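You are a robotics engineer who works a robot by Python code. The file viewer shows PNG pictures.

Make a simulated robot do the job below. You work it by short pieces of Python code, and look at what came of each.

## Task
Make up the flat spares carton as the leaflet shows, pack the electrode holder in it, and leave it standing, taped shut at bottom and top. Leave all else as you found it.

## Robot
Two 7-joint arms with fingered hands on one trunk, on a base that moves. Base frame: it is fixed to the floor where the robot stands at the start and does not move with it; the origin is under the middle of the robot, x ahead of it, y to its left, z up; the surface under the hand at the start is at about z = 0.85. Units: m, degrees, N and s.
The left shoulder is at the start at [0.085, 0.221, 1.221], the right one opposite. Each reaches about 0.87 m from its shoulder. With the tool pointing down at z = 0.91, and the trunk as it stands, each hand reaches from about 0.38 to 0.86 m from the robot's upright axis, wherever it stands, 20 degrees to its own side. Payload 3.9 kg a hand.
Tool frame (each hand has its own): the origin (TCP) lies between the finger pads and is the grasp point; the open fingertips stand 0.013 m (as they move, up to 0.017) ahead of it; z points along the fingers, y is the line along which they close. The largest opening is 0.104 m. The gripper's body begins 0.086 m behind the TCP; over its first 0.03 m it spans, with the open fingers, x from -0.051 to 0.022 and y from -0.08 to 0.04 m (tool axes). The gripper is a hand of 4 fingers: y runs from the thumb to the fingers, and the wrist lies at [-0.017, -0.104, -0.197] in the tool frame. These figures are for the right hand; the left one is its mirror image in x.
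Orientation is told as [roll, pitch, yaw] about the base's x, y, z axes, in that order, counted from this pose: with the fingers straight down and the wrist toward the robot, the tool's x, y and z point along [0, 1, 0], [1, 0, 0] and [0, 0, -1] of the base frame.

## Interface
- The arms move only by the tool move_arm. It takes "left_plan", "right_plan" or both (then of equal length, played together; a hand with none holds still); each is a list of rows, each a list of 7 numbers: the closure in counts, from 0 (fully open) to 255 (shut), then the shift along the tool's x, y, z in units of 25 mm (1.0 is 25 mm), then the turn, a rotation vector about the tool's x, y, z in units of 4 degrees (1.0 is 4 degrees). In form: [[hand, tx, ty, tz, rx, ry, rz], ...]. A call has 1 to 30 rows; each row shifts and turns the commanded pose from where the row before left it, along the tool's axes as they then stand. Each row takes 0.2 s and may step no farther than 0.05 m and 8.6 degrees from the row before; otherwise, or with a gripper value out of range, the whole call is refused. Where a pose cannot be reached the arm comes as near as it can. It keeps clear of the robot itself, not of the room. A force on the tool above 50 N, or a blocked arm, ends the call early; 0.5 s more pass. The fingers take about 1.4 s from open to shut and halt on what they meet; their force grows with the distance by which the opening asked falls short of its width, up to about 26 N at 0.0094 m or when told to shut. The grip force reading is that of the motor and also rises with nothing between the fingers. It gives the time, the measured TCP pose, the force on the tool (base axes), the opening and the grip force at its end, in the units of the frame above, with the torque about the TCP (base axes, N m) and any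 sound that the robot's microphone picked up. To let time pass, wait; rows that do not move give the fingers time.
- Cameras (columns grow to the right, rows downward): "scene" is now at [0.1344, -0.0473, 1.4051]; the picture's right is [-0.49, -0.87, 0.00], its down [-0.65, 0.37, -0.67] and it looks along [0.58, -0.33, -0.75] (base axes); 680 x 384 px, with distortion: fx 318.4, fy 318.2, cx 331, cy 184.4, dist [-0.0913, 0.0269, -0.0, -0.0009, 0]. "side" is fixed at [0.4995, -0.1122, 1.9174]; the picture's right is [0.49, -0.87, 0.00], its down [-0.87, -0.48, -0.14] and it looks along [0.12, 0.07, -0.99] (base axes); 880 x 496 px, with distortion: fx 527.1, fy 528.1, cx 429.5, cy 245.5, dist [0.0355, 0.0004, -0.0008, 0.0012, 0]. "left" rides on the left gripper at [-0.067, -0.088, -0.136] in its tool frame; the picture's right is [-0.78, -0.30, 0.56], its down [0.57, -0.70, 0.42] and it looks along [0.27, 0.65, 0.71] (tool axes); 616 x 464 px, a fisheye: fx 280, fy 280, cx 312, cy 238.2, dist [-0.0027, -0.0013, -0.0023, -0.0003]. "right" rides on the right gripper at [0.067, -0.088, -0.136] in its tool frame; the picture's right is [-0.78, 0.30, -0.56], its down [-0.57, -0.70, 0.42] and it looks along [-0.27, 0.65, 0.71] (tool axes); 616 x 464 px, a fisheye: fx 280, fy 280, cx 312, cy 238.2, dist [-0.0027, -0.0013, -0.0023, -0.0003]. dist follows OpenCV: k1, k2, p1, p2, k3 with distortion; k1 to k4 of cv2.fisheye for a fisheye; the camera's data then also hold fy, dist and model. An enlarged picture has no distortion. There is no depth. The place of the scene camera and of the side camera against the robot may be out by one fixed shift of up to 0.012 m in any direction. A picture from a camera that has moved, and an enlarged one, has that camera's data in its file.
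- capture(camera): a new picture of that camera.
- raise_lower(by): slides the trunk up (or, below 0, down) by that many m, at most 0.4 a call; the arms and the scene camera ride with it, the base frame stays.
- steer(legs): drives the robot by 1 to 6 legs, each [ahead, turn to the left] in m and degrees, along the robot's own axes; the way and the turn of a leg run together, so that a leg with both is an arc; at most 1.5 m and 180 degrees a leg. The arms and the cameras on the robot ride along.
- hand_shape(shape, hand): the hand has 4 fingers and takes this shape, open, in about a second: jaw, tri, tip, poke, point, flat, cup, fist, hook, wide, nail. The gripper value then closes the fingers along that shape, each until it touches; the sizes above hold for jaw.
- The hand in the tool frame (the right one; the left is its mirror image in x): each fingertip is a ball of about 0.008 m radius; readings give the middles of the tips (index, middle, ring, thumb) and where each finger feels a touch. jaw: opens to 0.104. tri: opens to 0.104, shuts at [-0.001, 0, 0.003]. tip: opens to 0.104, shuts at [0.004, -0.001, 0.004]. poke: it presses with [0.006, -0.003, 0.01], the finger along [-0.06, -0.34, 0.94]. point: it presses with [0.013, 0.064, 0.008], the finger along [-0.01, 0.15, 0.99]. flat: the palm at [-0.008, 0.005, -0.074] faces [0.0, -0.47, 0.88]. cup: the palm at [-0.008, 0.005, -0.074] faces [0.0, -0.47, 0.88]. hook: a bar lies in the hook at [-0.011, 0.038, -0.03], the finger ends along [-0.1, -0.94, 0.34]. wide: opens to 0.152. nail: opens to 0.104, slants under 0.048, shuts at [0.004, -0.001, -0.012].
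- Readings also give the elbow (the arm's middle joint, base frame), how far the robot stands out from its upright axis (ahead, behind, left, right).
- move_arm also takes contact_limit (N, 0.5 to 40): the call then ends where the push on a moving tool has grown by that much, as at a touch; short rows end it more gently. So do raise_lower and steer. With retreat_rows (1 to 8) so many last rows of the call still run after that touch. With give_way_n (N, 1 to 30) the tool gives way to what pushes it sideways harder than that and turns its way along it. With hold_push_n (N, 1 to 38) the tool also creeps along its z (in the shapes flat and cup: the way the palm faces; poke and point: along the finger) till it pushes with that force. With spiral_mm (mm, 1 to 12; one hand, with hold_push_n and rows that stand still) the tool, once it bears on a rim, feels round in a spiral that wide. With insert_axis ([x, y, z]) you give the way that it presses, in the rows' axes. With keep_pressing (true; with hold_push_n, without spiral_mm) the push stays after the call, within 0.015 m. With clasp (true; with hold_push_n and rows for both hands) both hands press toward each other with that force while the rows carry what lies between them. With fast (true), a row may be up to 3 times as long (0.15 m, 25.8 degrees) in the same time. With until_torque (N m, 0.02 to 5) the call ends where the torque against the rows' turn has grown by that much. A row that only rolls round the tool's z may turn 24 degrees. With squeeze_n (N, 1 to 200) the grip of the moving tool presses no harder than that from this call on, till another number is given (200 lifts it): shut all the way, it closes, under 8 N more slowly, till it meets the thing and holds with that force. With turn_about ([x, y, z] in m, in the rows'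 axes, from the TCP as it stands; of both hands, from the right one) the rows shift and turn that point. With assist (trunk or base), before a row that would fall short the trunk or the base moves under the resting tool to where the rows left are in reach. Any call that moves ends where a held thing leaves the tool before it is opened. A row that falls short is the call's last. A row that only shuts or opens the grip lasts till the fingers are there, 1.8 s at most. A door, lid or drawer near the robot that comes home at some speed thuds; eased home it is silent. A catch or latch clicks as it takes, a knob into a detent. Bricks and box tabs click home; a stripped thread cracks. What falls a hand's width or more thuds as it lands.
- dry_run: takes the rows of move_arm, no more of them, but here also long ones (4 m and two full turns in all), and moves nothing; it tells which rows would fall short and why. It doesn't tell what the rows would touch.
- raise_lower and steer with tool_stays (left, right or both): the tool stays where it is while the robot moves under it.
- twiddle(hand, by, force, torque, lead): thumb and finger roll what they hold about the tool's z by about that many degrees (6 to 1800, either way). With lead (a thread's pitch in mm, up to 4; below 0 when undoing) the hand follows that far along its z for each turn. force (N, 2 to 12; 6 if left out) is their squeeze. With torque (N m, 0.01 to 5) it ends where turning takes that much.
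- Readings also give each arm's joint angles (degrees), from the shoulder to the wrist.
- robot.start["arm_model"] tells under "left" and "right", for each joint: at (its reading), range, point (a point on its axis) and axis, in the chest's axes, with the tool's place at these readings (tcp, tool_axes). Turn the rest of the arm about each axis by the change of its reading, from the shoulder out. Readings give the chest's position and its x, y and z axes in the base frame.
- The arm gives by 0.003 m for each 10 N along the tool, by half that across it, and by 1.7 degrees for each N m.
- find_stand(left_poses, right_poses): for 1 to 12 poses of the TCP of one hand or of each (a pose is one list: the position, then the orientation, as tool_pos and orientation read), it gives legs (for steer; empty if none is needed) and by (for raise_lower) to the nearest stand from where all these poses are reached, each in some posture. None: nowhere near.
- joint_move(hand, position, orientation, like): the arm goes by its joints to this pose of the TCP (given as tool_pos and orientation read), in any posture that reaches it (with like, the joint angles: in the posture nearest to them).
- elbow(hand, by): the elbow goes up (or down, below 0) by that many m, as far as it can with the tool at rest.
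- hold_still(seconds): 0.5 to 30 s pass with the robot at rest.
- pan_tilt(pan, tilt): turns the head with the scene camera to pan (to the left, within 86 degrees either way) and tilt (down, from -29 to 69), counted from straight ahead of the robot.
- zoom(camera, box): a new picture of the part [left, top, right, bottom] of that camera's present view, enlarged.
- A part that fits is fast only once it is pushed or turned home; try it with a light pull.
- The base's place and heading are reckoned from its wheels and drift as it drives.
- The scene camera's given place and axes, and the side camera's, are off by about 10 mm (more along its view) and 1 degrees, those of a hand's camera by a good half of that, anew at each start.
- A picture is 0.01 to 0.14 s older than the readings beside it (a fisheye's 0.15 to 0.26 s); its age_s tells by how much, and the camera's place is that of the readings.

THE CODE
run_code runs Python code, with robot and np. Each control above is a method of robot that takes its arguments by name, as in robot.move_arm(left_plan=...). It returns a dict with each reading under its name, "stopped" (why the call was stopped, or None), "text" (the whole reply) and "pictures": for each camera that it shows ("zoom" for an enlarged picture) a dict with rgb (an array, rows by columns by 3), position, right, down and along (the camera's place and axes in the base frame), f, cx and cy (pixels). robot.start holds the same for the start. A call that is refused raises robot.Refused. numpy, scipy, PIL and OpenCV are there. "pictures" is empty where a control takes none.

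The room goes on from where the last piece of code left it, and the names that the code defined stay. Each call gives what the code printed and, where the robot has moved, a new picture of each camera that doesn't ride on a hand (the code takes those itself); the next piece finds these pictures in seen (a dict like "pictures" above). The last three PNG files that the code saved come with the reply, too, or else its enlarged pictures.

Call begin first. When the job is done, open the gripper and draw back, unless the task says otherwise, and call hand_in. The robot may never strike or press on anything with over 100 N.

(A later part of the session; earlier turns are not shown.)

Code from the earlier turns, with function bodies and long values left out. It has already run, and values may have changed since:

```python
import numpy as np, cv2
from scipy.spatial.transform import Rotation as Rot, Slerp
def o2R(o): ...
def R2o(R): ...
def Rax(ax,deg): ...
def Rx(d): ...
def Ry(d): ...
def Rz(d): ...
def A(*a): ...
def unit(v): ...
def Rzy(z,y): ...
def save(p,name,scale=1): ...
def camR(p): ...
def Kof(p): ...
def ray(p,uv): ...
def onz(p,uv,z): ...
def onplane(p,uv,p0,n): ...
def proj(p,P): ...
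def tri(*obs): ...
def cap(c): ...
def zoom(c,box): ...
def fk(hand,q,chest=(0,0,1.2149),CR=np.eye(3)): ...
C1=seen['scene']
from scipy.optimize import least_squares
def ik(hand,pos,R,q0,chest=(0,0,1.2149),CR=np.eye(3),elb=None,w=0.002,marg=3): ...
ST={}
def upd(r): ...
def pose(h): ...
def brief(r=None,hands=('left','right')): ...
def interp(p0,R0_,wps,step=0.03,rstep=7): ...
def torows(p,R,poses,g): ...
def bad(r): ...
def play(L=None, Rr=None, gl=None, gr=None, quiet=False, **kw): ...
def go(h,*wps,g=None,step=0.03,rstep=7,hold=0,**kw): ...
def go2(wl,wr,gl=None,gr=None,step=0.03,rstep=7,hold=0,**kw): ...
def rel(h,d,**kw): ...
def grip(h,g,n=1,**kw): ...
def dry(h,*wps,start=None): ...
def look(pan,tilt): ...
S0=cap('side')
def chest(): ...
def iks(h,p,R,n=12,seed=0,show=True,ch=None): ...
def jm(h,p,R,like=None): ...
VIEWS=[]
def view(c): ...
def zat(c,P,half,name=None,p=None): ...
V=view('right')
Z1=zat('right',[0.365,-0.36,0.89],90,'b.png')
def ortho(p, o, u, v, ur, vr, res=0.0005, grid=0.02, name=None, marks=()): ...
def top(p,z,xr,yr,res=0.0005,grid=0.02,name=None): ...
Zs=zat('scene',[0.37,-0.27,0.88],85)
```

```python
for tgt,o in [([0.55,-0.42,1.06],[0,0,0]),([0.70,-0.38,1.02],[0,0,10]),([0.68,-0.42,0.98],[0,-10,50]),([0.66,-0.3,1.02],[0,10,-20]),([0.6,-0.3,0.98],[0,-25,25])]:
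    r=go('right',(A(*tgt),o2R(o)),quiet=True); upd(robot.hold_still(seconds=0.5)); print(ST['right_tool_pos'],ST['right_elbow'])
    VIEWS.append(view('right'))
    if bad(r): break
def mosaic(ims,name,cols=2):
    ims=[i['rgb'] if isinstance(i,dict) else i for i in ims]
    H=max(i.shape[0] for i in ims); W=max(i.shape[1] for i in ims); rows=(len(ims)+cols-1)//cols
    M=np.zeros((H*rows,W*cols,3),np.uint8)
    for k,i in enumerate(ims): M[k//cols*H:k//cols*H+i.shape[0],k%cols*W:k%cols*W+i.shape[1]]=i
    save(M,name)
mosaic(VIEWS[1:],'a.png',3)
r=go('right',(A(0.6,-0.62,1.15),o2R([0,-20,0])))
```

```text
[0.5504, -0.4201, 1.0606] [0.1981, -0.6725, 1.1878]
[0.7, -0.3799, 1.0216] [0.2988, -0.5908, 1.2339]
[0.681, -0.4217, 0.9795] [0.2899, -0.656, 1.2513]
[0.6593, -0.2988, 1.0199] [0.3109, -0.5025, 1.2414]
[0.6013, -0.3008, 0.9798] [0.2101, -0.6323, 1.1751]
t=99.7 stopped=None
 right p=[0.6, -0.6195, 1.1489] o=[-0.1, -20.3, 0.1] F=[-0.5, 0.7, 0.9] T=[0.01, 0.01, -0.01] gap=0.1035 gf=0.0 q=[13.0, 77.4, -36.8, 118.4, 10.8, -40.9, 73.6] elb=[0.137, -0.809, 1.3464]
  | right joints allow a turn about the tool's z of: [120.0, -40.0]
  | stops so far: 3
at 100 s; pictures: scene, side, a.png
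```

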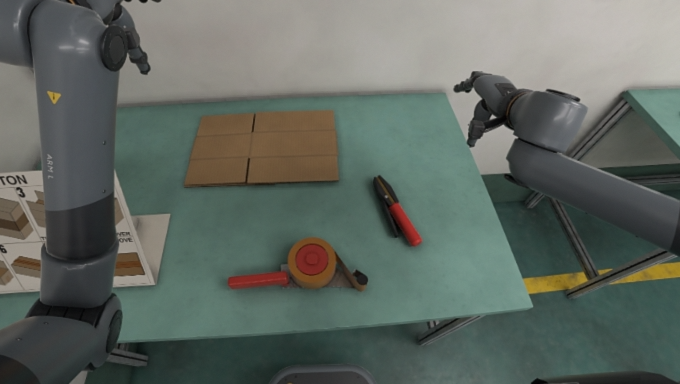

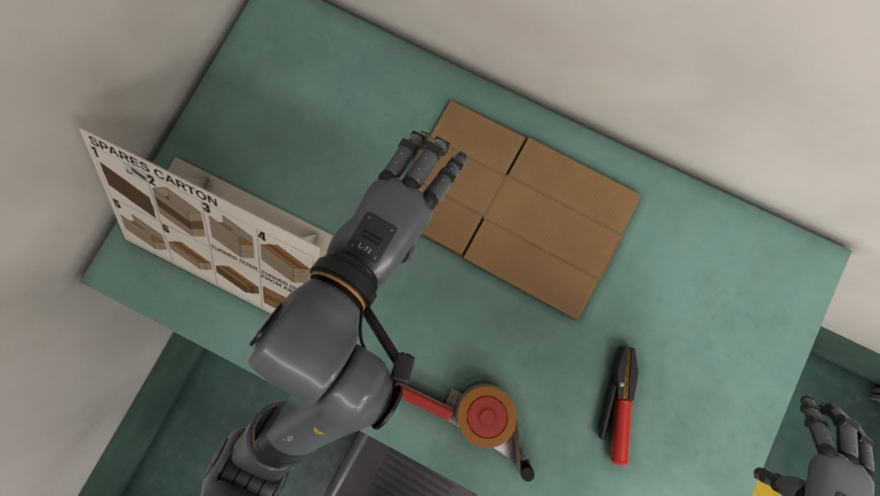

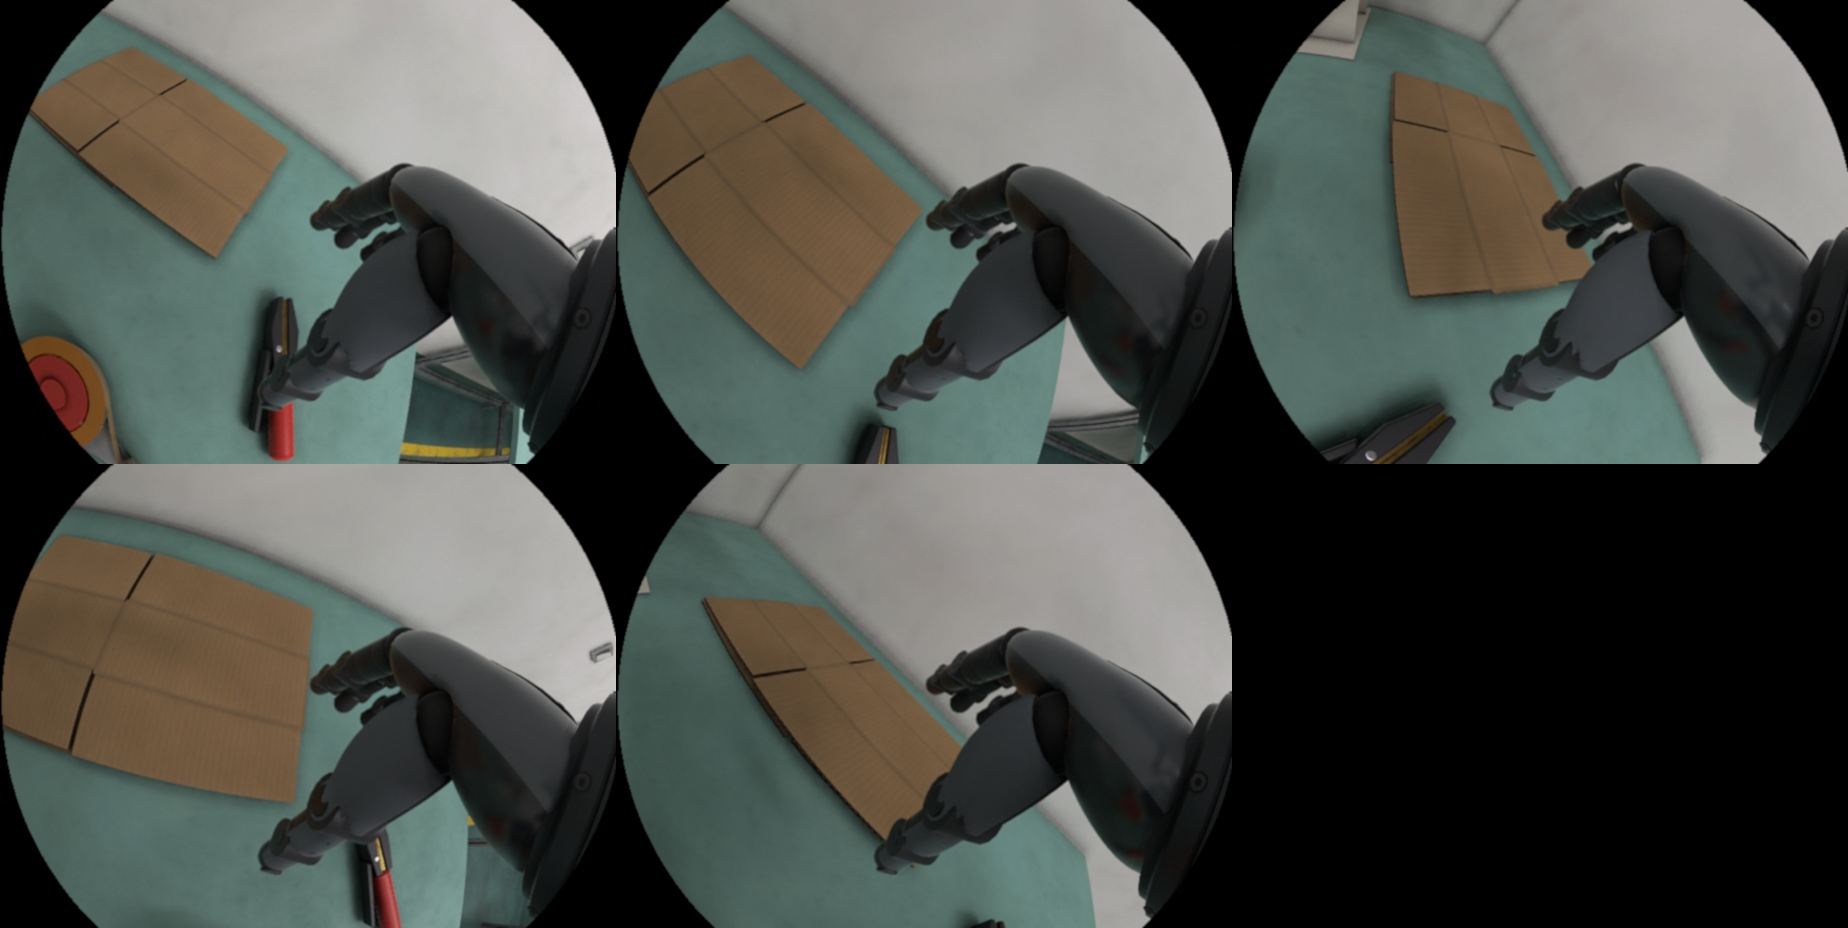

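```python
for tgt,o in [([0.66,-0.12,1.12],[0,-10,0]),([0.68,-0.12,1.02],[0,10,10]),([0.62,-0.2,1.0],[0,0,20]),([0.50,-0.2,1.05],[0,0,0]),([0.70,-0.2,1.0],[0,10,-20])]:
    r=go('left',(A(*tgt),o2R(o)),quiet=True); upd(robot.hold_still(seconds=0.5)); print(ST['left_tool_pos'],ST['left_elbow'],ST['stands out'])
    VIEWS.append(view('left'))
    if bad(r): break
mosaic(VIEWS[6:],'a.png',3)
r=go('left',(A(0.55,-0.12,1.25),o2R([0,-20,0])))
```

```text
[0.6616, -0.1236, 1.121] [0.2112, -0.0455, 1.1607] [0.735, 0.24, 0.331, 0.571]
[0.6805, -0.1201, 1.0199] [0.2655, -0.0619, 1.1958] [0.762, 0.24, 0.322, 0.571]
[0.6186, -0.2011, 0.999] [0.2166, -0.0509, 1.1609] [0.69, 0.24, 0.335, 0.571]
[0.5002, -0.1959, 1.0505] [0.1287, 0.0183, 1.1493] [0.668, 0.24, 0.401, 0.571]
[0.7026, -0.2009, 0.9998] [0.3078, -0.0574, 1.2406] [0.787, 0.24, 0.334, 0.571]
t=114.8 stopped=None
 left p=[0.5468, -0.1193, 1.2496] o=[-0.2, -20.1, -0.1] F=[1.2, 0.3, -0.3] T=[0.02, -0.02, 0.0] gap=0.1037 gf=0.0 q=[12.5, 32.9, -19.2, 135.9, 5.4, -84.1, 38.5] elb=[0.1629, 0.0591, 1.1815]
  | left joints allow a turn about the tool's z of: [250.0, -70.0]
  | stops so far: 3
at 115 s; pictures: scene, side, a.png
```

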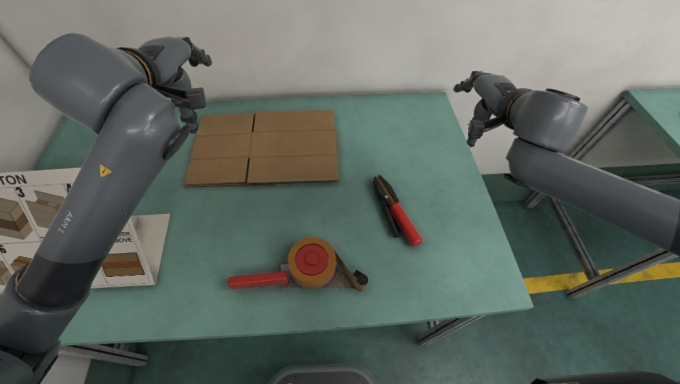

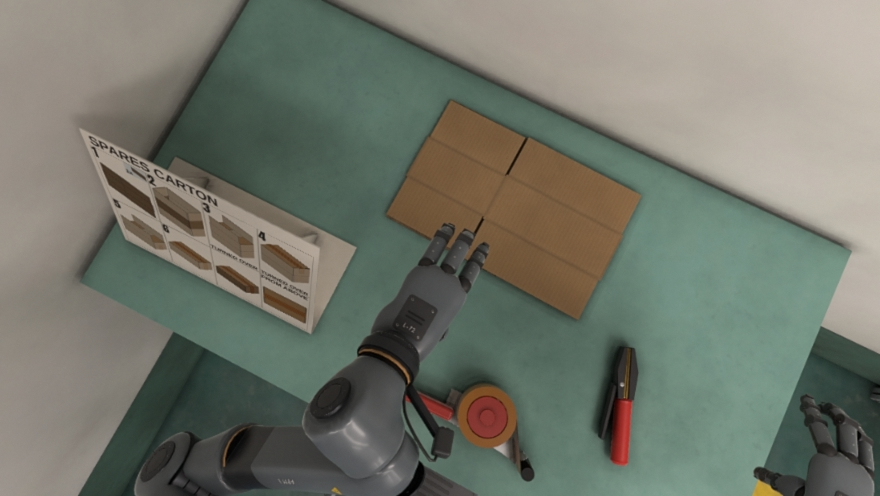

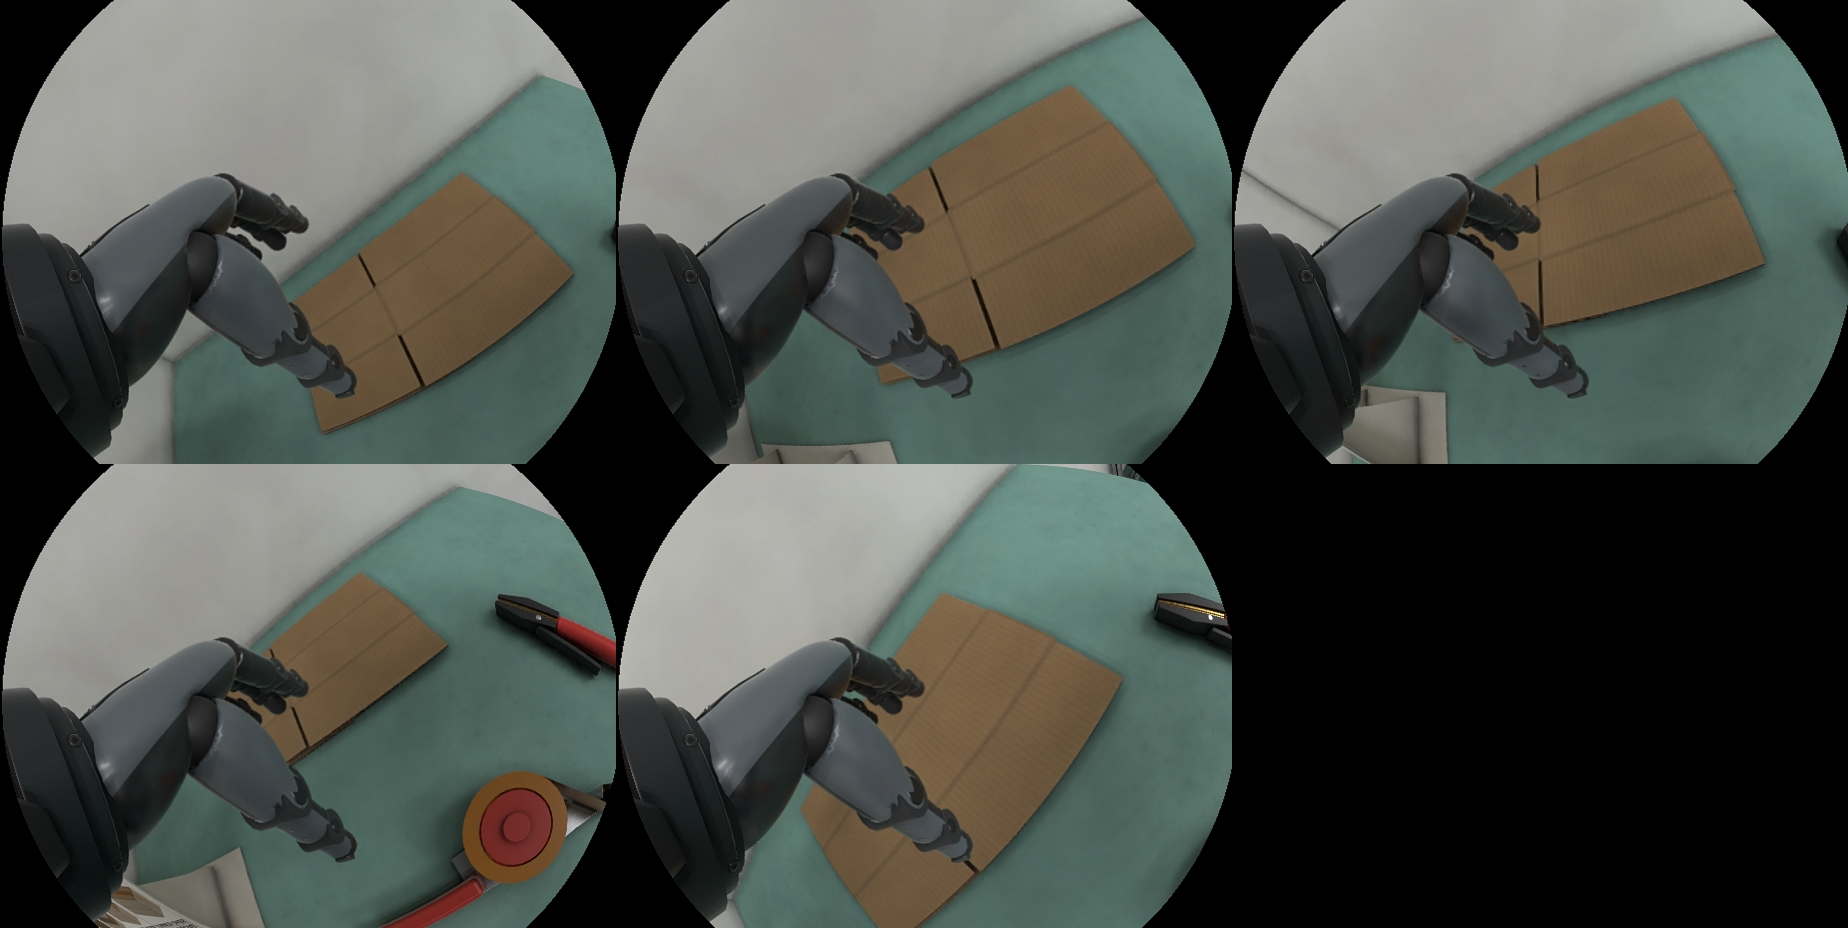

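```python
r=go('left',(A(0.50,-0.02,1.35),o2R([0,-35,0])))
ZA=zoom('scene',[170,90,450,300]); save(ZA,'a.png',1.5)
ZB=zoom('side',[370,80,680,496]); save(ZB,'b.png',2)
SC=cap('scene'); SS=cap('side')
print({k:v for k,v in ZA.items() if k!='rgb'},{k:v for k,v in SC.items() if k!='rgb'})
```

```text
t=117.2 stopped=None
 left p=[0.5162, -0.0546, 1.3157] o=[0.3, -30.3, -0.2] F=[-0.9, 0.9, 0.9] T=[0.02, 0.0, -0.01] gap=0.1037 gf=0.1 q=[13.3, -9.0, 2.3, 143.9, -6.8, -88.5, -7.1] elb=[0.1644, -0.1363, 1.1408]
  | left hand out of reach, approached as far as the arm can: row 4 (row 4: the arm would meet the robot's body; short by 0.02 m and 2.0 degrees)
  | left joints allow a turn about the tool's z of: [0.0, 0.0]
  | stops so far: 3
{'position': array([ 0.1388, -0.3104,  1.5938]), 'right': array([ 0.0019, -1.    ,  0.0004]), 'down': array([-0.8184, -0.0018, -0.5747]), 'along': array([ 0.5747,  0.0008, -0.8184]), 'f': 565.3, 'cx': 379.1, 'cy': 172.5, 'age_s': 0.03} {'position': array([ 0.1388, -0.3104,  1.5938]), 'right': array([ 0.0019, -1.    ,  0.0004]), 'down': array([-0.8184, -0.0018, -0.5747]), 'along': array([ 0.5747,  0.0008, -0.8184]), 'f': 318.4, 'cx': 331.0, 'cy': 184.4, 'fy': 318.2, 'dist': array([-0.0913,  0.0269, -0.    , -0.0009,  0.    ]), 'model': 'radial', 'age_s': 0.03}
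at 117 s; pictures: scene, side, a.png, b.png
```

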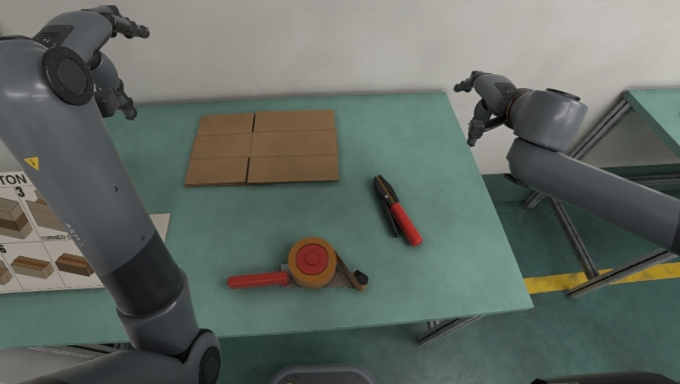

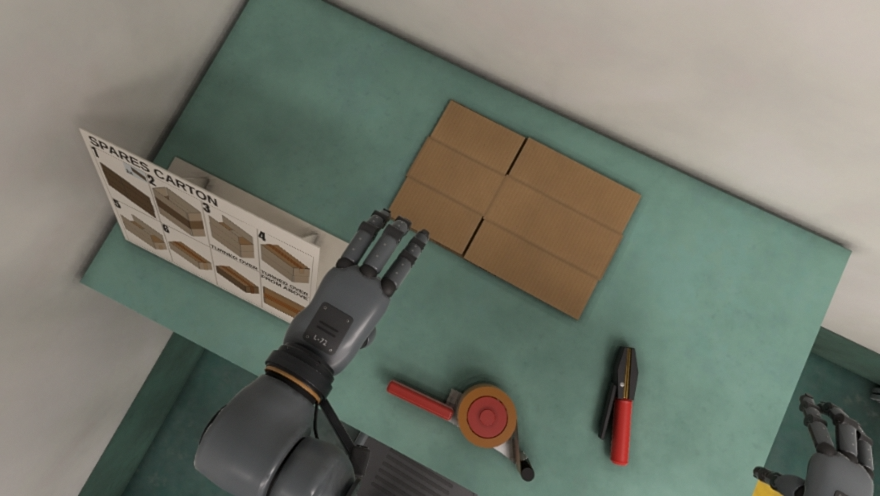

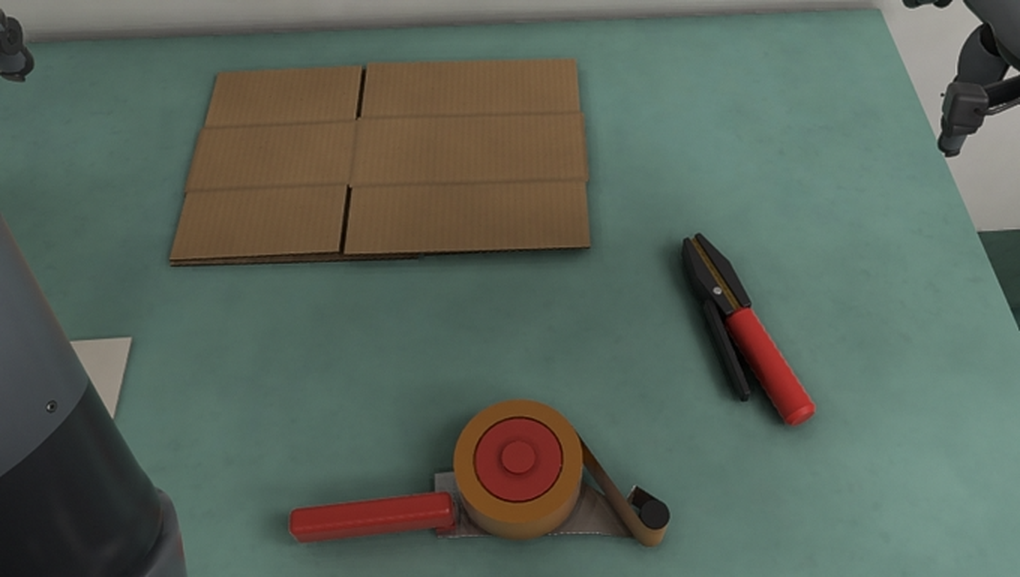

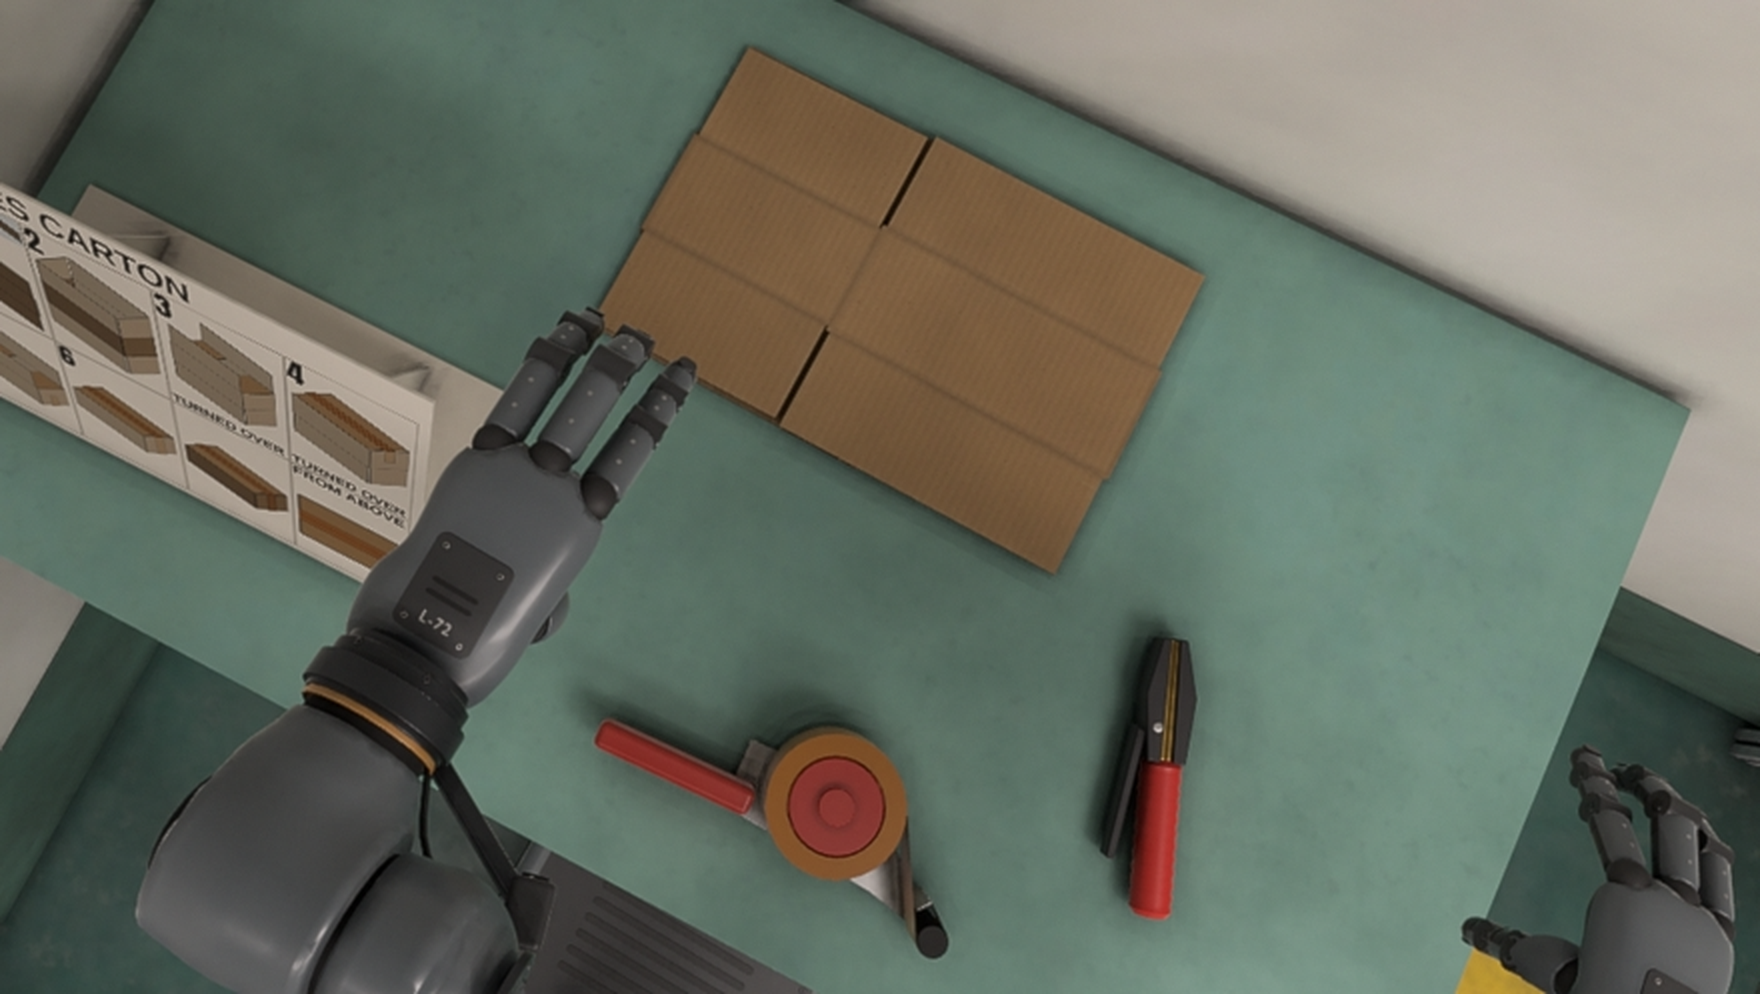

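```python
OBS=[
(VIEWS[0],dict(FL=(163,7),FR=(312,98),NR=(253,168),SFo=(216,35),SFi=(194,42),SNi=(159,56),SNo=(120,72),piv=(319,251),rol=(154,406),hub=(67,264))),
(VIEWS[1],dict(FL=(133,46),FR=(287,149),NR=(215,259),SFo=(187,80),SFi=(160,94),SNi=(119,121),SNo=(78,151),piv=(279,349))),
(VIEWS[2],dict(FL=(134,54),FR=(307,209),NR=(185,369),SFo=(189,103),SFi=(148,121),SNi=(88,156),SNo=(33,193))),
(VIEWS[3],dict(NL=(164,71),NR=(178,295),SNo=(163,120),SNi=(215,131),SFi=(269,146),SFo=(303,155),piv=(138,455))),
(VIEWS[4],dict(FL=(62,70),FR=(313,146),NR=(295,338),SFo=(153,91),SFi=(127,135),SNi=(93,209),SNo=(71,286),piv=(377,395))),
(VIEWS[5],dict(NL=(91,134),SNo=(137,213),SNi=(190,205),SFi=(234,198),SFo=(258,196))),
(VIEWS[6],dict(FR=(463,172),NR=(574,271),SFo=(360,255),SFi=(374,286),SNi=(400,336),SNo=(423,386),NL=(323,431),TC=(540,75))),
(VIEWS[7],dict(FR=(457,84),NR=(579,243),SFo=(314,168),SFi=(331,210),SNi=(357,279),SNo=(382,348),NL=(266,384))),
(VIEWS[8],dict(FR=(445,97),NR=(533,263),SFo=(305,165),SFi=(306,201),SNi=(308,261),SNo=(310,325))),
(VIEWS[9],dict(FR=(361,108),NR=(448,182),SNi=(294,244),SNo=(307,284),piv=(539,154),hub=(517,362),TC=(460,23))),
(VIEWS[10],dict(FR=(326,128),NR=(507,215),SNo=(361,408),piv=(594,153))),
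]
ZA['cam']='scene'; ZB['cam']='side'; SC['cam']='scene'; SS['cam']='side'
def sc(d,s): return {k:((v[0]+.5)/s-.5,(v[1]+.5)/s-.5) for k,v in d.items()}
OBS.append((ZA,sc(dict(FL=(218,72),FR=(576,58),NR=(591,246),NL=(170,260),SFo=(364,66),SFi=(359,118),SNi=(349,186),SNo=(342,253),piv=(717,290),hub=(518,456),rol=(655,514),TC=(881,9)),1.5)))
OBS.append((ZB,sc(dict(FL=(749,46),FR=(1205,275),NR=(1054,574),SFo=(933,138),SFi=(885,224),SNi=(826,330),SNo=(780,418),piv=(1158,727),hub=(837,807),rol=(932,941),TC=(1691,409)),2)))
OBS.append((SC,dict(TN=(534,308),TC=(446,92))))
def tipsb(h):
    p,R=pose(h); return p+np.array(ST[h+'_fingertips'])@R.T
TL=tipsb('left'); TR=tipsb('right')
KN=[(ZB,TL[0],(681/2,378/2)),(ZB,TL[1],(629/2,347/2)),(ZB,TL[2],(583/2,326/2)),(ZB,TR[3],(1480/2,931/2)),(ZB,TR[0],(1587/2,763/2))]
CAL={c:np.zeros(6) for c in('left','right','scene','side')}
def fix(p,cal=None):
    cal=cal or CAL; x=cal[p['cam']]; q=dict(p); R=camR(p)
    q['position']=np.array(p['position'])+R@x[:3]; R2=R@Rot.from_rotvec(x[3:]).as_matrix()
    q['right'],q['down'],q['along']=R2.T; return q
names=sorted({k for _,d in OBS for k in d}-{'TN'})
X0={n:tri(*[(p,d[n]) for p,d in OBS if n in d and p['cam'] in('left','right')])[0] if sum(n in d and p['cam'] in('left','right') for p,d in OBS)>1 else A(0.34,-0.4,0.905) for n in names}
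cams=list(CAL)
def unpack(x):
    return {c:x[6*i:6*i+6] for i,c in enumerate(cams)},{n:x[24+3*i:27+3*i] for i,n in enumerate(names)},x[24+3*len(names):].reshape(-1,6)
def res(x,show=False):
    cal,X,dv=unpack(x); e=[]
    for j,(p,d) in enumerate(OBS):
        q=fix(p,cal)
        if j<11:
            q=fix(q,{p['cam']:dv[j]}); e+=list(dv[j][:3]/0.001)+list(dv[j][3:]/0.002)
        for n,uv in d.items():
            if n in X:
                ee=proj(q,X[n])-np.array(uv); e+=list(ee/0.8)
                if show and np.abs(ee).max()>1.5: print(j,n,ee)
    for p,P,uv in KN:
        ee=proj(fix(p,cal),P)-np.array(uv); e+=list(ee/3)
        if show: print('tip',ee)
    for c in cams: e+=list(cal[c][:3]/(0.005 if c in('left','right') else 0.015))+list(cal[c][3:]/(0.01 if c in('left','right') else 0.017))
    return np.array(e)
x0=np.r_[np.zeros(24),np.concatenate([X0[n] for n in names]),np.zeros(66)]
s=least_squares(res,x0,x_scale=0.01,loss='soft_l1'); cal,X,dv=unpack(s.x); res(s.x,True)
for c in cams: print(c,cal[c][:3],np.degrees(cal[c][3:]))
for n in names: print(n,X[n])
print(np.sqrt(np.mean(s.fun**2)))
CAL=cal; X_START=dict(X)
```

```text
1 FR [2.0026 0.1085]
6 NR [0.0111 1.7304]
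7 FR [-1.6573  0.1519]
7 NR [0.8856 1.6699]
8 FR [-1.6184  0.0265]
9 SNo [ 1.5896 -0.442 ]
12 SFo [-2.0433  0.6554]
tip [-1.9629 -0.5012]
tip [2.7053 1.5485]
tip [1.4501 0.0488]
tip [0.022  0.3163]
tip [-0.2926 -1.9932]
left [-0.0006 -0.0018 -0.005 ] [0.334  0.4202 0.4636]
right [0.0018 0.0006 0.009 ] [-0.2034  0.4846  0.0549]
scene [0.011  0.0113 0.006 ] [-0.6791  1.6602  1.1773]
side [0.0053 0.0044 0.0105] [-0.1536 -0.2041 -0.6934]
FL [0.9116 0.0686 0.8592]
FR [ 0.9219 -0.364   0.8648]
NL [0.6373 0.0629 0.8587]
NR [ 0.6403 -0.3686  0.8633]
SFi [ 0.8281 -0.1088  0.8649]
SFo [ 0.9126 -0.1062  0.8627]
SNi [ 0.7251 -0.1105  0.864 ]
SNo [ 0.639  -0.1113  0.8635]
TC [ 1.0289 -0.773   0.8474]
hub [ 0.3966 -0.2963  0.9076]
piv [ 0.5722 -0.4905  0.8821]
rol [ 0.3469 -0.4057  0.9044]
0.6443557880149458
at 117 s; pictures: none, as the robot has not moved
```

```python
def cap(c):
    p=robot.capture(camera=c)['pictures'][c]; p['cam']=c; return fix(p)
def zoom(c,box):
    p=robot.zoom(camera=c,box=[int(b) for b in box])['pictures']['zoom']; p['cam']=c; return fix(p)
def zat(c,P,half,name=None,p=None):
    p=p or cap(c); u=proj(p,P); h,w=p['rgb'].shape[:2]; hy=half*h/w
    b=[max(0,u[0]-half),max(0,u[1]-hy),min(w,u[0]+half),min(h,u[1]+hy)]
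    z=zoom(c,b)
    if name: save(z,name)
    return z
C=cap('scene'); S=cap('side')
print(onz(C,[(534,308),(446,92),(300,330),(100,340)],0.85), onz(S,[(82,281),(851,250),(470,492)],0.85))
print('leaflet',onz(fix(dict(S0,cam='side')),[(356,247),(311,333)],0.853), tri((fix(dict(S0,cam='side')),(320,248)),(fix(dict(C1,cam='scene')),(427,151))))
Z=zat('side',[0.54,-0.51,0.87],130)
top(Z,0.868,(0.42,0.66),(-0.62,-0.42),0.0003,0.02,'a.png')
GUN0=zat('side',[0.38,-0.27,0.88],130)
top(GUN0,0.893,(0.30,0.47),(-0.44,-0.08),0.0003,0.02,'b.png')
top(fix(ZA),0.893,(0.30,0.47),(-0.44,-0.08),0.0003,0.02,'c.png')
```

```text
[[ 0.2779 -0.8039  0.85  ]
 [ 1.0272 -0.7724  0.85  ]
 [ 0.2559 -0.2678  0.85  ]
 [ 0.2375  0.1657  0.85  ]] [[ 0.2208  0.518   0.85  ]
 [ 1.0278 -0.7698  0.85  ]
 [ 0.2549 -0.3435  0.85  ]]
leaflet [[0.5477 0.0823 0.853 ]
 [0.3573 0.0717 0.853 ]] (array([0.5074, 0.0789, 1.1157]), [0.0002, 0.0002])
at 117 s; pictures: a.png, b.png, c.png
```

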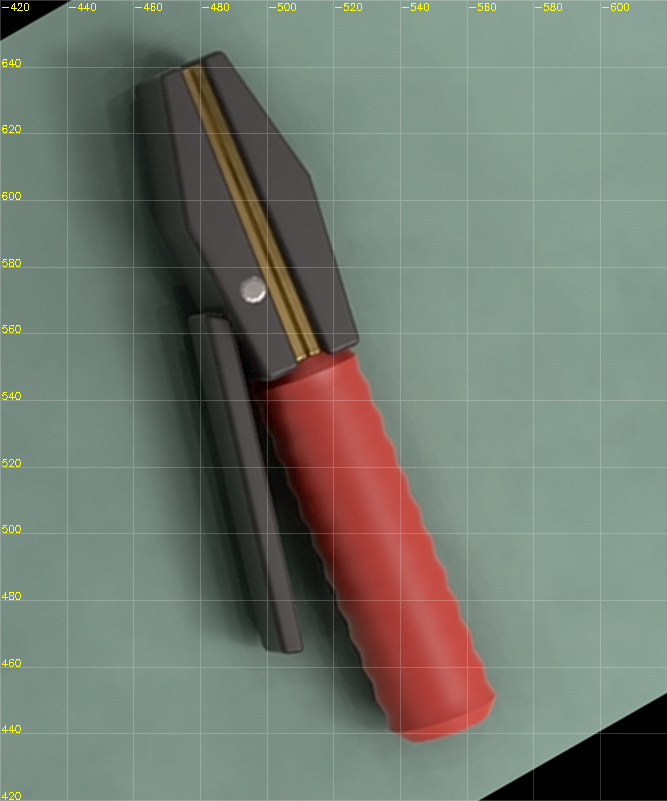

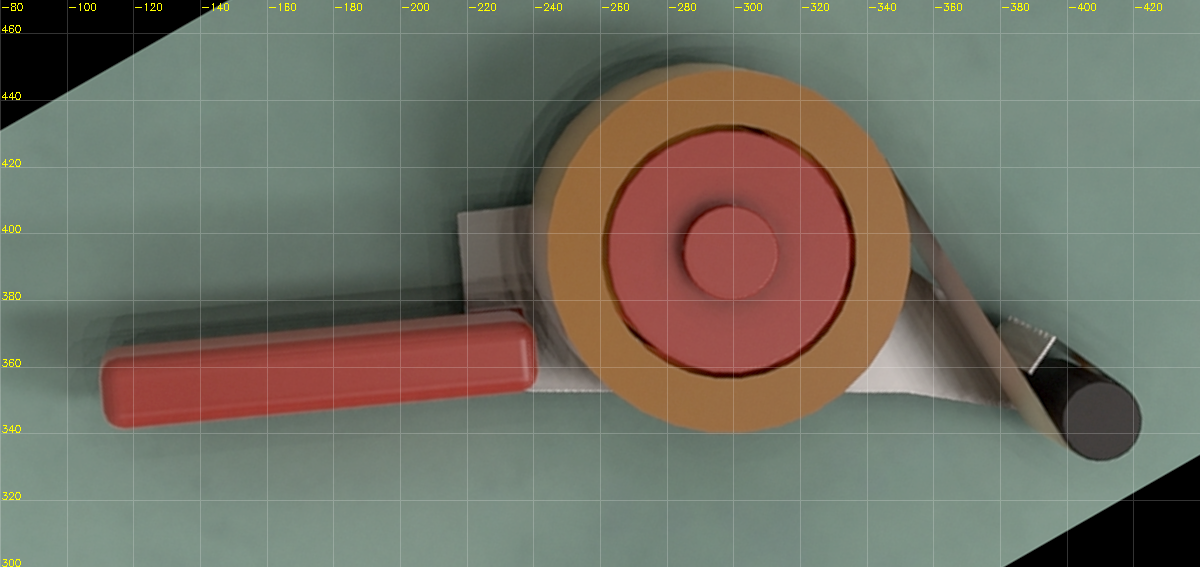

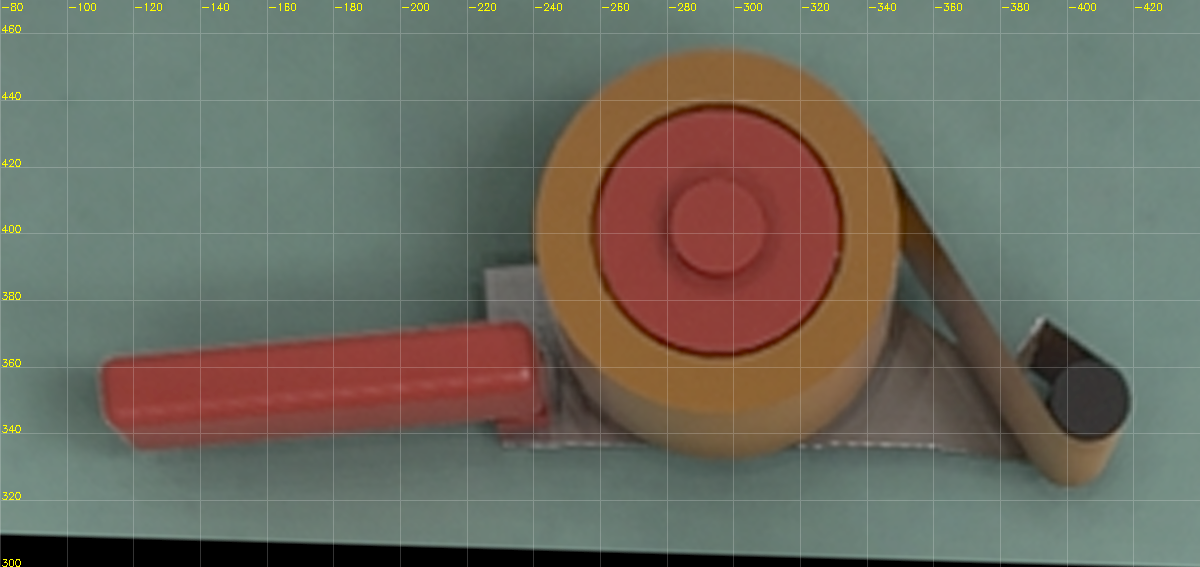

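```python
hd=unit([0.936,0.353,0]); hn=A(-0.353,0.936,0)
HP=A(0.545,-0.512,0.869)+0.002*hd+0.007*hn
RH=o2R([0,0,110.7])
iks('right',HP,RH,n=6); iks('right',[0.37,-0.64,0.87],o2R([0,0,20]),n=6)
r=upd(robot.raise_lower(by=-0.07))
dry('right',(HP+A(0,0,0.1),RH),(HP,RH))
r=go('right',(HP+A(0,0,0.1),RH),g=90)
r=go('right',(HP+A(0,0,0.05),RH))
save(cap('right'),'a.png')
```

```text
marg 34 [  37.   23.  -31.   47.   77.  -81. -104.] elb [ 0.28 -0.61  1.22]
  marg 32 [  36.   21.  -26.   47.   72.  -83. -105.] elb [ 0.28 -0.6   1.21]
  marg 31 [  36.   19.  -22.   46.   68.  -84. -106.] elb [ 0.28 -0.59  1.21]
  marg 28 [  35.   15.  -14.   45.   60.  -87. -108.] elb [ 0.27 -0.58  1.2 ]
  marg 26 [  36.   12.   -7.   44.   53.  -89. -110.] elb [ 0.27 -0.57  1.2 ]
  marg 37 [-22.  61. -33. 107.  15. -19.  31.] elb [ 0.   -0.78  1.27]
  marg 35 [-25.  56. -28. 109.  22. -23.  19.] elb [-0.01 -0.76  1.25]
  marg 34 [-29.  40. -15. 110.  33. -34.  -6.] elb [-0.04 -0.71  1.21]
  marg 34 [-29.  37. -12. 110.  34. -36. -10.] elb [-0.05 -0.69  1.2 ]
  marg 34 [-29.  22.  -3. 110.  35. -46. -25.] elb [-0.05 -0.63  1.17]
10 rows: every row is in reach
right fingertips at the last pose, as now bent (base frame): [[0.511, -0.453, 0.867], [0.532, -0.444, 0.866], [0.555, -0.436, 0.87], [0.564, -0.56, 0.869]]
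t=122.2 stopped=None
 right p=[0.5448, -0.505, 0.9699] o=[0.1, -0.4, 110.5] F=[-0.1, 0.0, -0.4] T=[0.01, -0.02, 0.05] gap=0.0667 gf=0.1 q=[60.8, 58.6, -73.3, 83.0, 122.0, -67.1, -87.3] elb=[0.3013, -0.727, 1.3047]
  | right joints allow a turn about the tool's z of: [50.0, -120.0]
  | stops so far: 3
t=123.1 stopped=None
 right p=[0.5436, -0.5033, 0.9187] o=[0.2, 0.1, 110.8] F=[0.5, 0.5, 0.2] T=[0.02, -0.01, -0.01] gap=0.0667 gf=0.0 q=[58.4, 53.4, -75.4, 76.8, 120.6, -64.9, -91.4] elb=[0.309, -0.7101, 1.2784]
  | right joints allow a turn about the tool's z of: [50.0, -110.0]
  | stops so far: 3
at 123 s; pictures: scene, side, a.png
```

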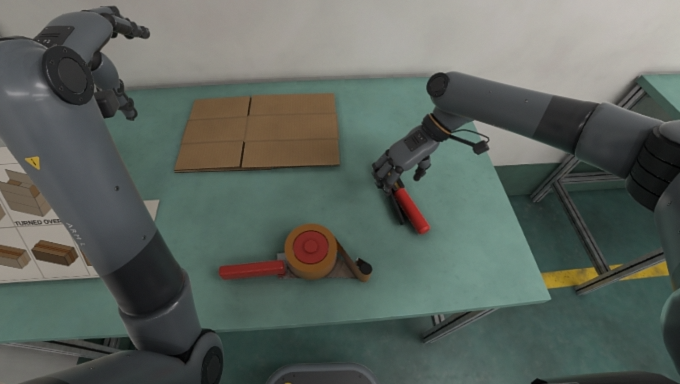

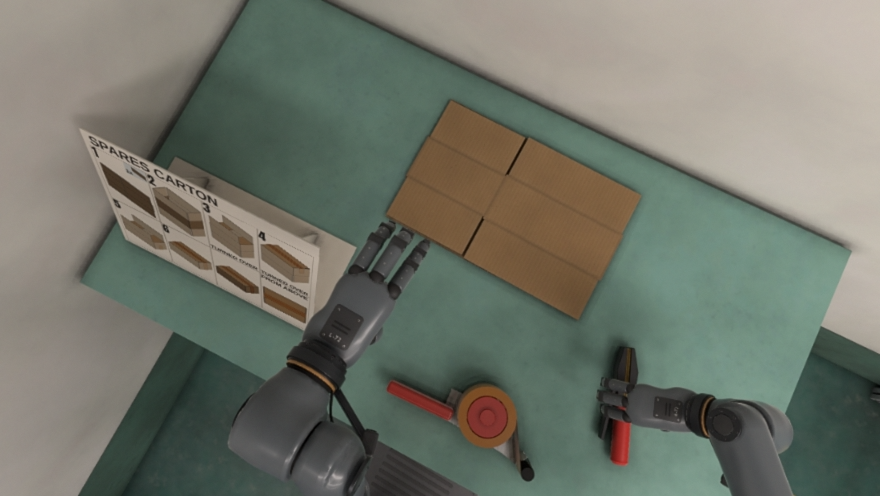

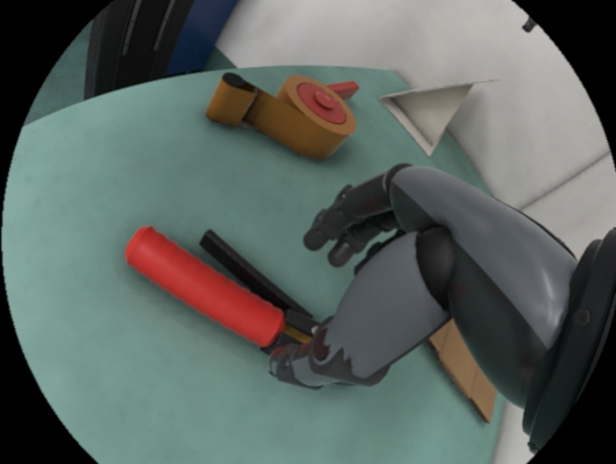

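```python
r=go('right',(HP+A(0,0,0.01),RH),quiet=True)
r=go('right',(HP-A(0,0,0.012),RH),step=0.004,contact_limit=4)
print(tipsb('right'))
r=go('right',(HP,RH))
r=grip('right',255,squeeze_n=20)
print(ST['right_fingertips'])
r=rel('right',[0,0,0.04],step=0.01)
r=upd(robot.hold_still(seconds=1)); brief(r,['right'])
save(cap('right'),'a.png')
```

```text
t=125.6 stopped=stopped in row 6 (right hand): the force on the tool changed by as much as was asked; the commanded pose now lies on the row's line, as far along as the tool got
 right p=[0.5449, -0.5041, 0.863] o=[-0.2, 0.0, 110.6] F=[1.1, 0.5, 0.7] T=[0.04, -0.01, 0.03] gap=0.0666 gf=0.0 q=[54.1, 46.1, -74.3, 66.5, 118.4, -63.9, -96.8] elb=[0.3072, -0.6853, 1.2442]
  | right_touch: [-, [-0.0095, 0.042, 0.0124], -, -]
  | right joints allow a turn about the tool's z of: [50.0, -100.0]
  | stops so far: 3
  | stopped in row 6 (right hand): the force on the tool changed by as much as was asked; the commanded pose now lies on the row's line, as far along as the tool got
[[ 0.5203 -0.4696  0.8584]
 [ 0.5406 -0.461   0.859 ]
 [ 0.5606 -0.4528  0.8628]
 [ 0.5597 -0.5443  0.86  ]]
t=126.2 stopped=None
 right p=[0.5452, -0.5047, 0.8687] o=[0.2, 0.0, 110.4] F=[0.2, 0.0, 0.1] T=[0.01, 0.01, 0.03] gap=0.0666 gf=0.1 q=[54.5, 46.5, -74.2, 67.0, 118.5, -64.5, -96.1] elb=[0.3075, -0.6869, 1.2454]
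  | right joints allow a turn about the tool's z of: [50.0, -100.0]
  | stops so far: 3
t=127.9 stopped=None
 right p=[0.5451, -0.5044, 0.8684] o=[0.2, -0.1, 110.5] F=[-0.7, 0.9, -0.2] T=[0.07, 0.01, -0.01] gap=0.0373 gf=20.1 q=[54.4, 46.5, -74.2, 67.0, 118.5, -64.5, -96.2] elb=[0.3084, -0.6848, 1.2457]
  | left_mean force: [0.15, -0.2, -0.33]
  | right_mean force: [-0.09, 0.25, -0.14]
  | right_touch: [[0.0099, 0.0211, 0.0041], [-0.0096, 0.0179, 0.0041], [-0.0298, 0.0157, 0.0008], [0.0005, -0.0231, 0.002]]
  | right joints allow a turn about the tool's z of: [50.0, -100.0]
  | stops so far: 3
[[0.0088, 0.0253, 0.0044], [-0.011, 0.0233, 0.005], [-0.0317, 0.0204, 0.0004], [-0.0004, -0.0301, 0.0036]]
t=129.2 stopped=None
 right p=[0.5443, -0.5046, 0.9081] o=[0.2, 0.0, 110.4] F=[0.1, 0.0, -2.5] T=[0.03, -0.02, 0.03] gap=0.0354 gf=20.0 q=[56.0, 52.0, -72.9, 75.2, 118.5, -65.4, -91.4] elb=[0.3048, -0.7059, 1.2701]
  | right_touch: [[0.01, 0.0208, 0.0036], [-0.0097, 0.0182, 0.0033], [-0.0298, 0.0158, -0.0001], [0.0005, -0.0245, 0.0022]]
  | right joints allow a turn about the tool's z of: [50.0, -110.0]
  | stops so far: 3
t=130.2 stopped=None
 right p=[0.5443, -0.5044, 0.9076] o=[0.2, -0.1, 110.4] F=[0.1, 0.0, -2.8] T=[0.03, 0.01, 0.04] gap=0.0354 gf=19.9 q=[56.0, 51.9, -72.9, 75.1, 118.5, -65.5, -91.5] elb=[0.3029, -0.7042, 1.2658]
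  | left_mean force: [0.03, -0.02, 0.07]
  | right_mean force: [-0.04, -0.16, -2.9]
  | right_touch: [[0.0103, 0.0198, 0.0045], [-0.0098, 0.0176, 0.0031], [-0.0302, 0.0151, 0.0001], [0.0006, -0.0244, 0.0018]]
  | stops so far: 3
at 130 s; pictures: scene, side, a.png
```

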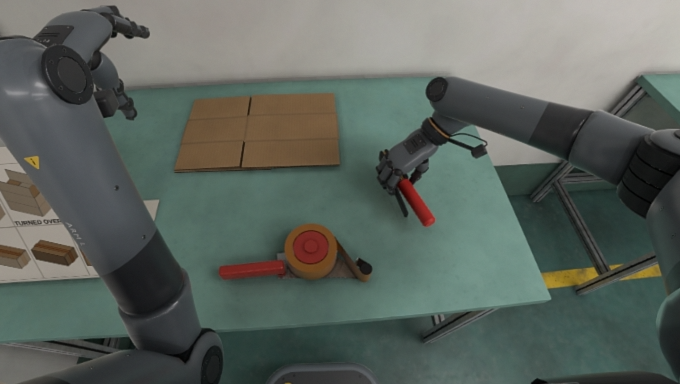

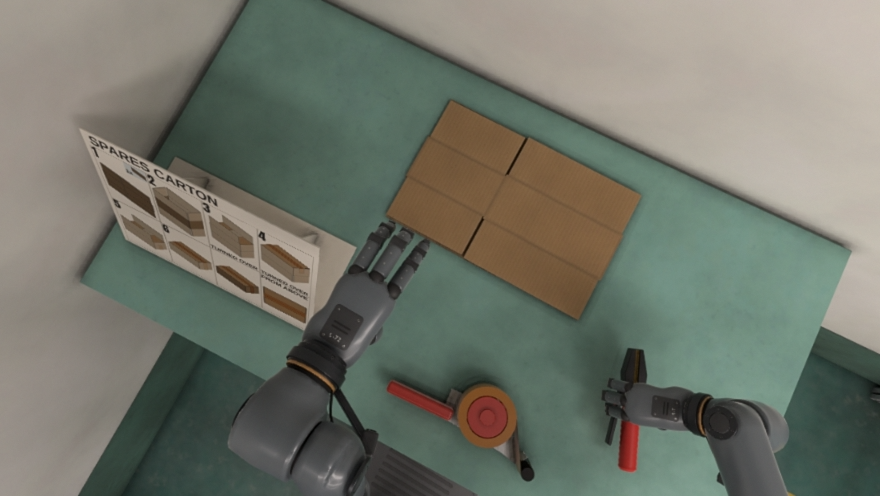

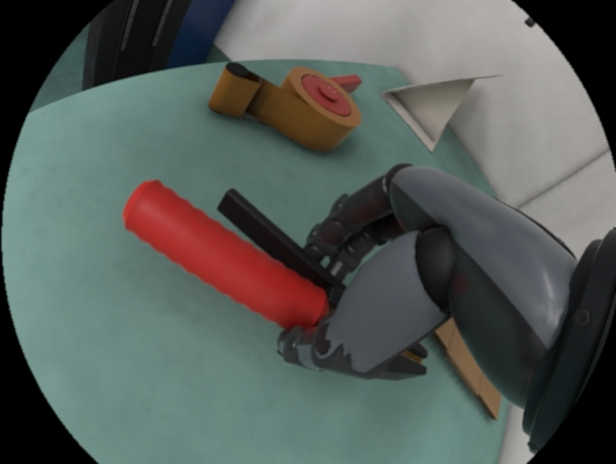

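```python
PARK=A(0.39,-0.65,0.869); RP=o2R([0,0,25])
r=go('right',(A(0.50,-0.60,0.93),o2R([0,0,70])),(PARK+A(0,0,0.03),RP),rstep=5)
r=go('right',(PARK+A(0,0,0.004),RP),step=0.01,quiet=True)
r=go('right',(PARK-A(0,0,0.006),RP),step=0.003,contact_limit=3)
r=grip('right',90)
r=rel('right',[0,0,0.09],step=0.02)
```

```text
t=134.4 stopped=None
 right p=[0.3901, -0.649, 0.8994] o=[0.0, 0.1, 25.1] F=[-0.3, 0.0, -3.7] T=[0.03, -0.04, -0.01] gap=0.0346 gf=20.0 q=[-17.2, 88.1, -37.3, 120.3, 14.5, -13.8, 51.1] elb=[0.057, -0.8225, 1.3106]
  | right_touch: [[0.0096, 0.0217, 0.0031], [-0.0105, 0.0177, 0.0036], [-0.0308, 0.0153, 0.0003], [0.0008, -0.0247, 0.0025]]
  | right joints allow a turn about the tool's z of: [150.0, -10.0]
  | stops so far: 3
t=136.7 stopped=stopped in row 4 (right hand): the force on the tool changed by as much as was asked; the commanded pose now lies on the row's line, as far along as the tool got
 right p=[0.3901, -0.6514, 0.8674] o=[0.2, -0.2, 24.8] F=[-0.9, -0.1, -1.3] T=[0.07, 0.0, -0.02] gap=0.0339 gf=19.9 q=[-14.9, 82.0, -40.7, 115.3, 13.5, -13.5, 48.0] elb=[0.0533, -0.8164, 1.2838]
  | right_touch: [[0.0104, 0.0196, 0.0041], [-0.011, 0.018, 0.0039], [-0.0301, 0.0161, 0.0004], [0.0006, -0.0244, 0.002]]
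  | right joints allow a turn about the tool's z of: [160.0, -10.0]
  | stops so far: 3
  | stopped in row 4 (right hand): the force on the tool changed by as much as was asked; the commanded pose now lies on the row's line, as far along as the tool got
t=138.2 stopped=None
 right p=[0.3902, -0.6515, 0.8673] o=[0.1, -0.2, 24.8] F=[0.7, 0.0, 0.1] T=[-0.03, 0.03, 0.0] gap=0.0678 gf=0.0 q=[-14.9, 81.9, -40.6, 115.3, 13.4, -13.5, 47.9] elb=[0.0533, -0.8164, 1.2838]
  | left_mean force: [0.19, -0.03, -0.14]
  | right_mean force: [-0.18, 0.04, -0.15]
  | right joints allow a turn about the tool's z of: [160.0, -10.0]
  | stops so far: 3
t=139.7 stopped=None
 right p=[0.3901, -0.6486, 0.9572] o=[0.1, -0.2, 24.8] F=[-0.2, -0.1, 0.5] T=[0.03, -0.02, 0.02] gap=0.0678 gf=0.0 q=[-32.5, 99.7, -19.5, 127.1, 13.9, -11.5, 60.6] elb=[0.0582, -0.8227, 1.3795]
  | right joints allow a turn about the tool's z of: [110.0, -10.0]
  | stops so far: 3
at 140 s; pictures: scene, side
```

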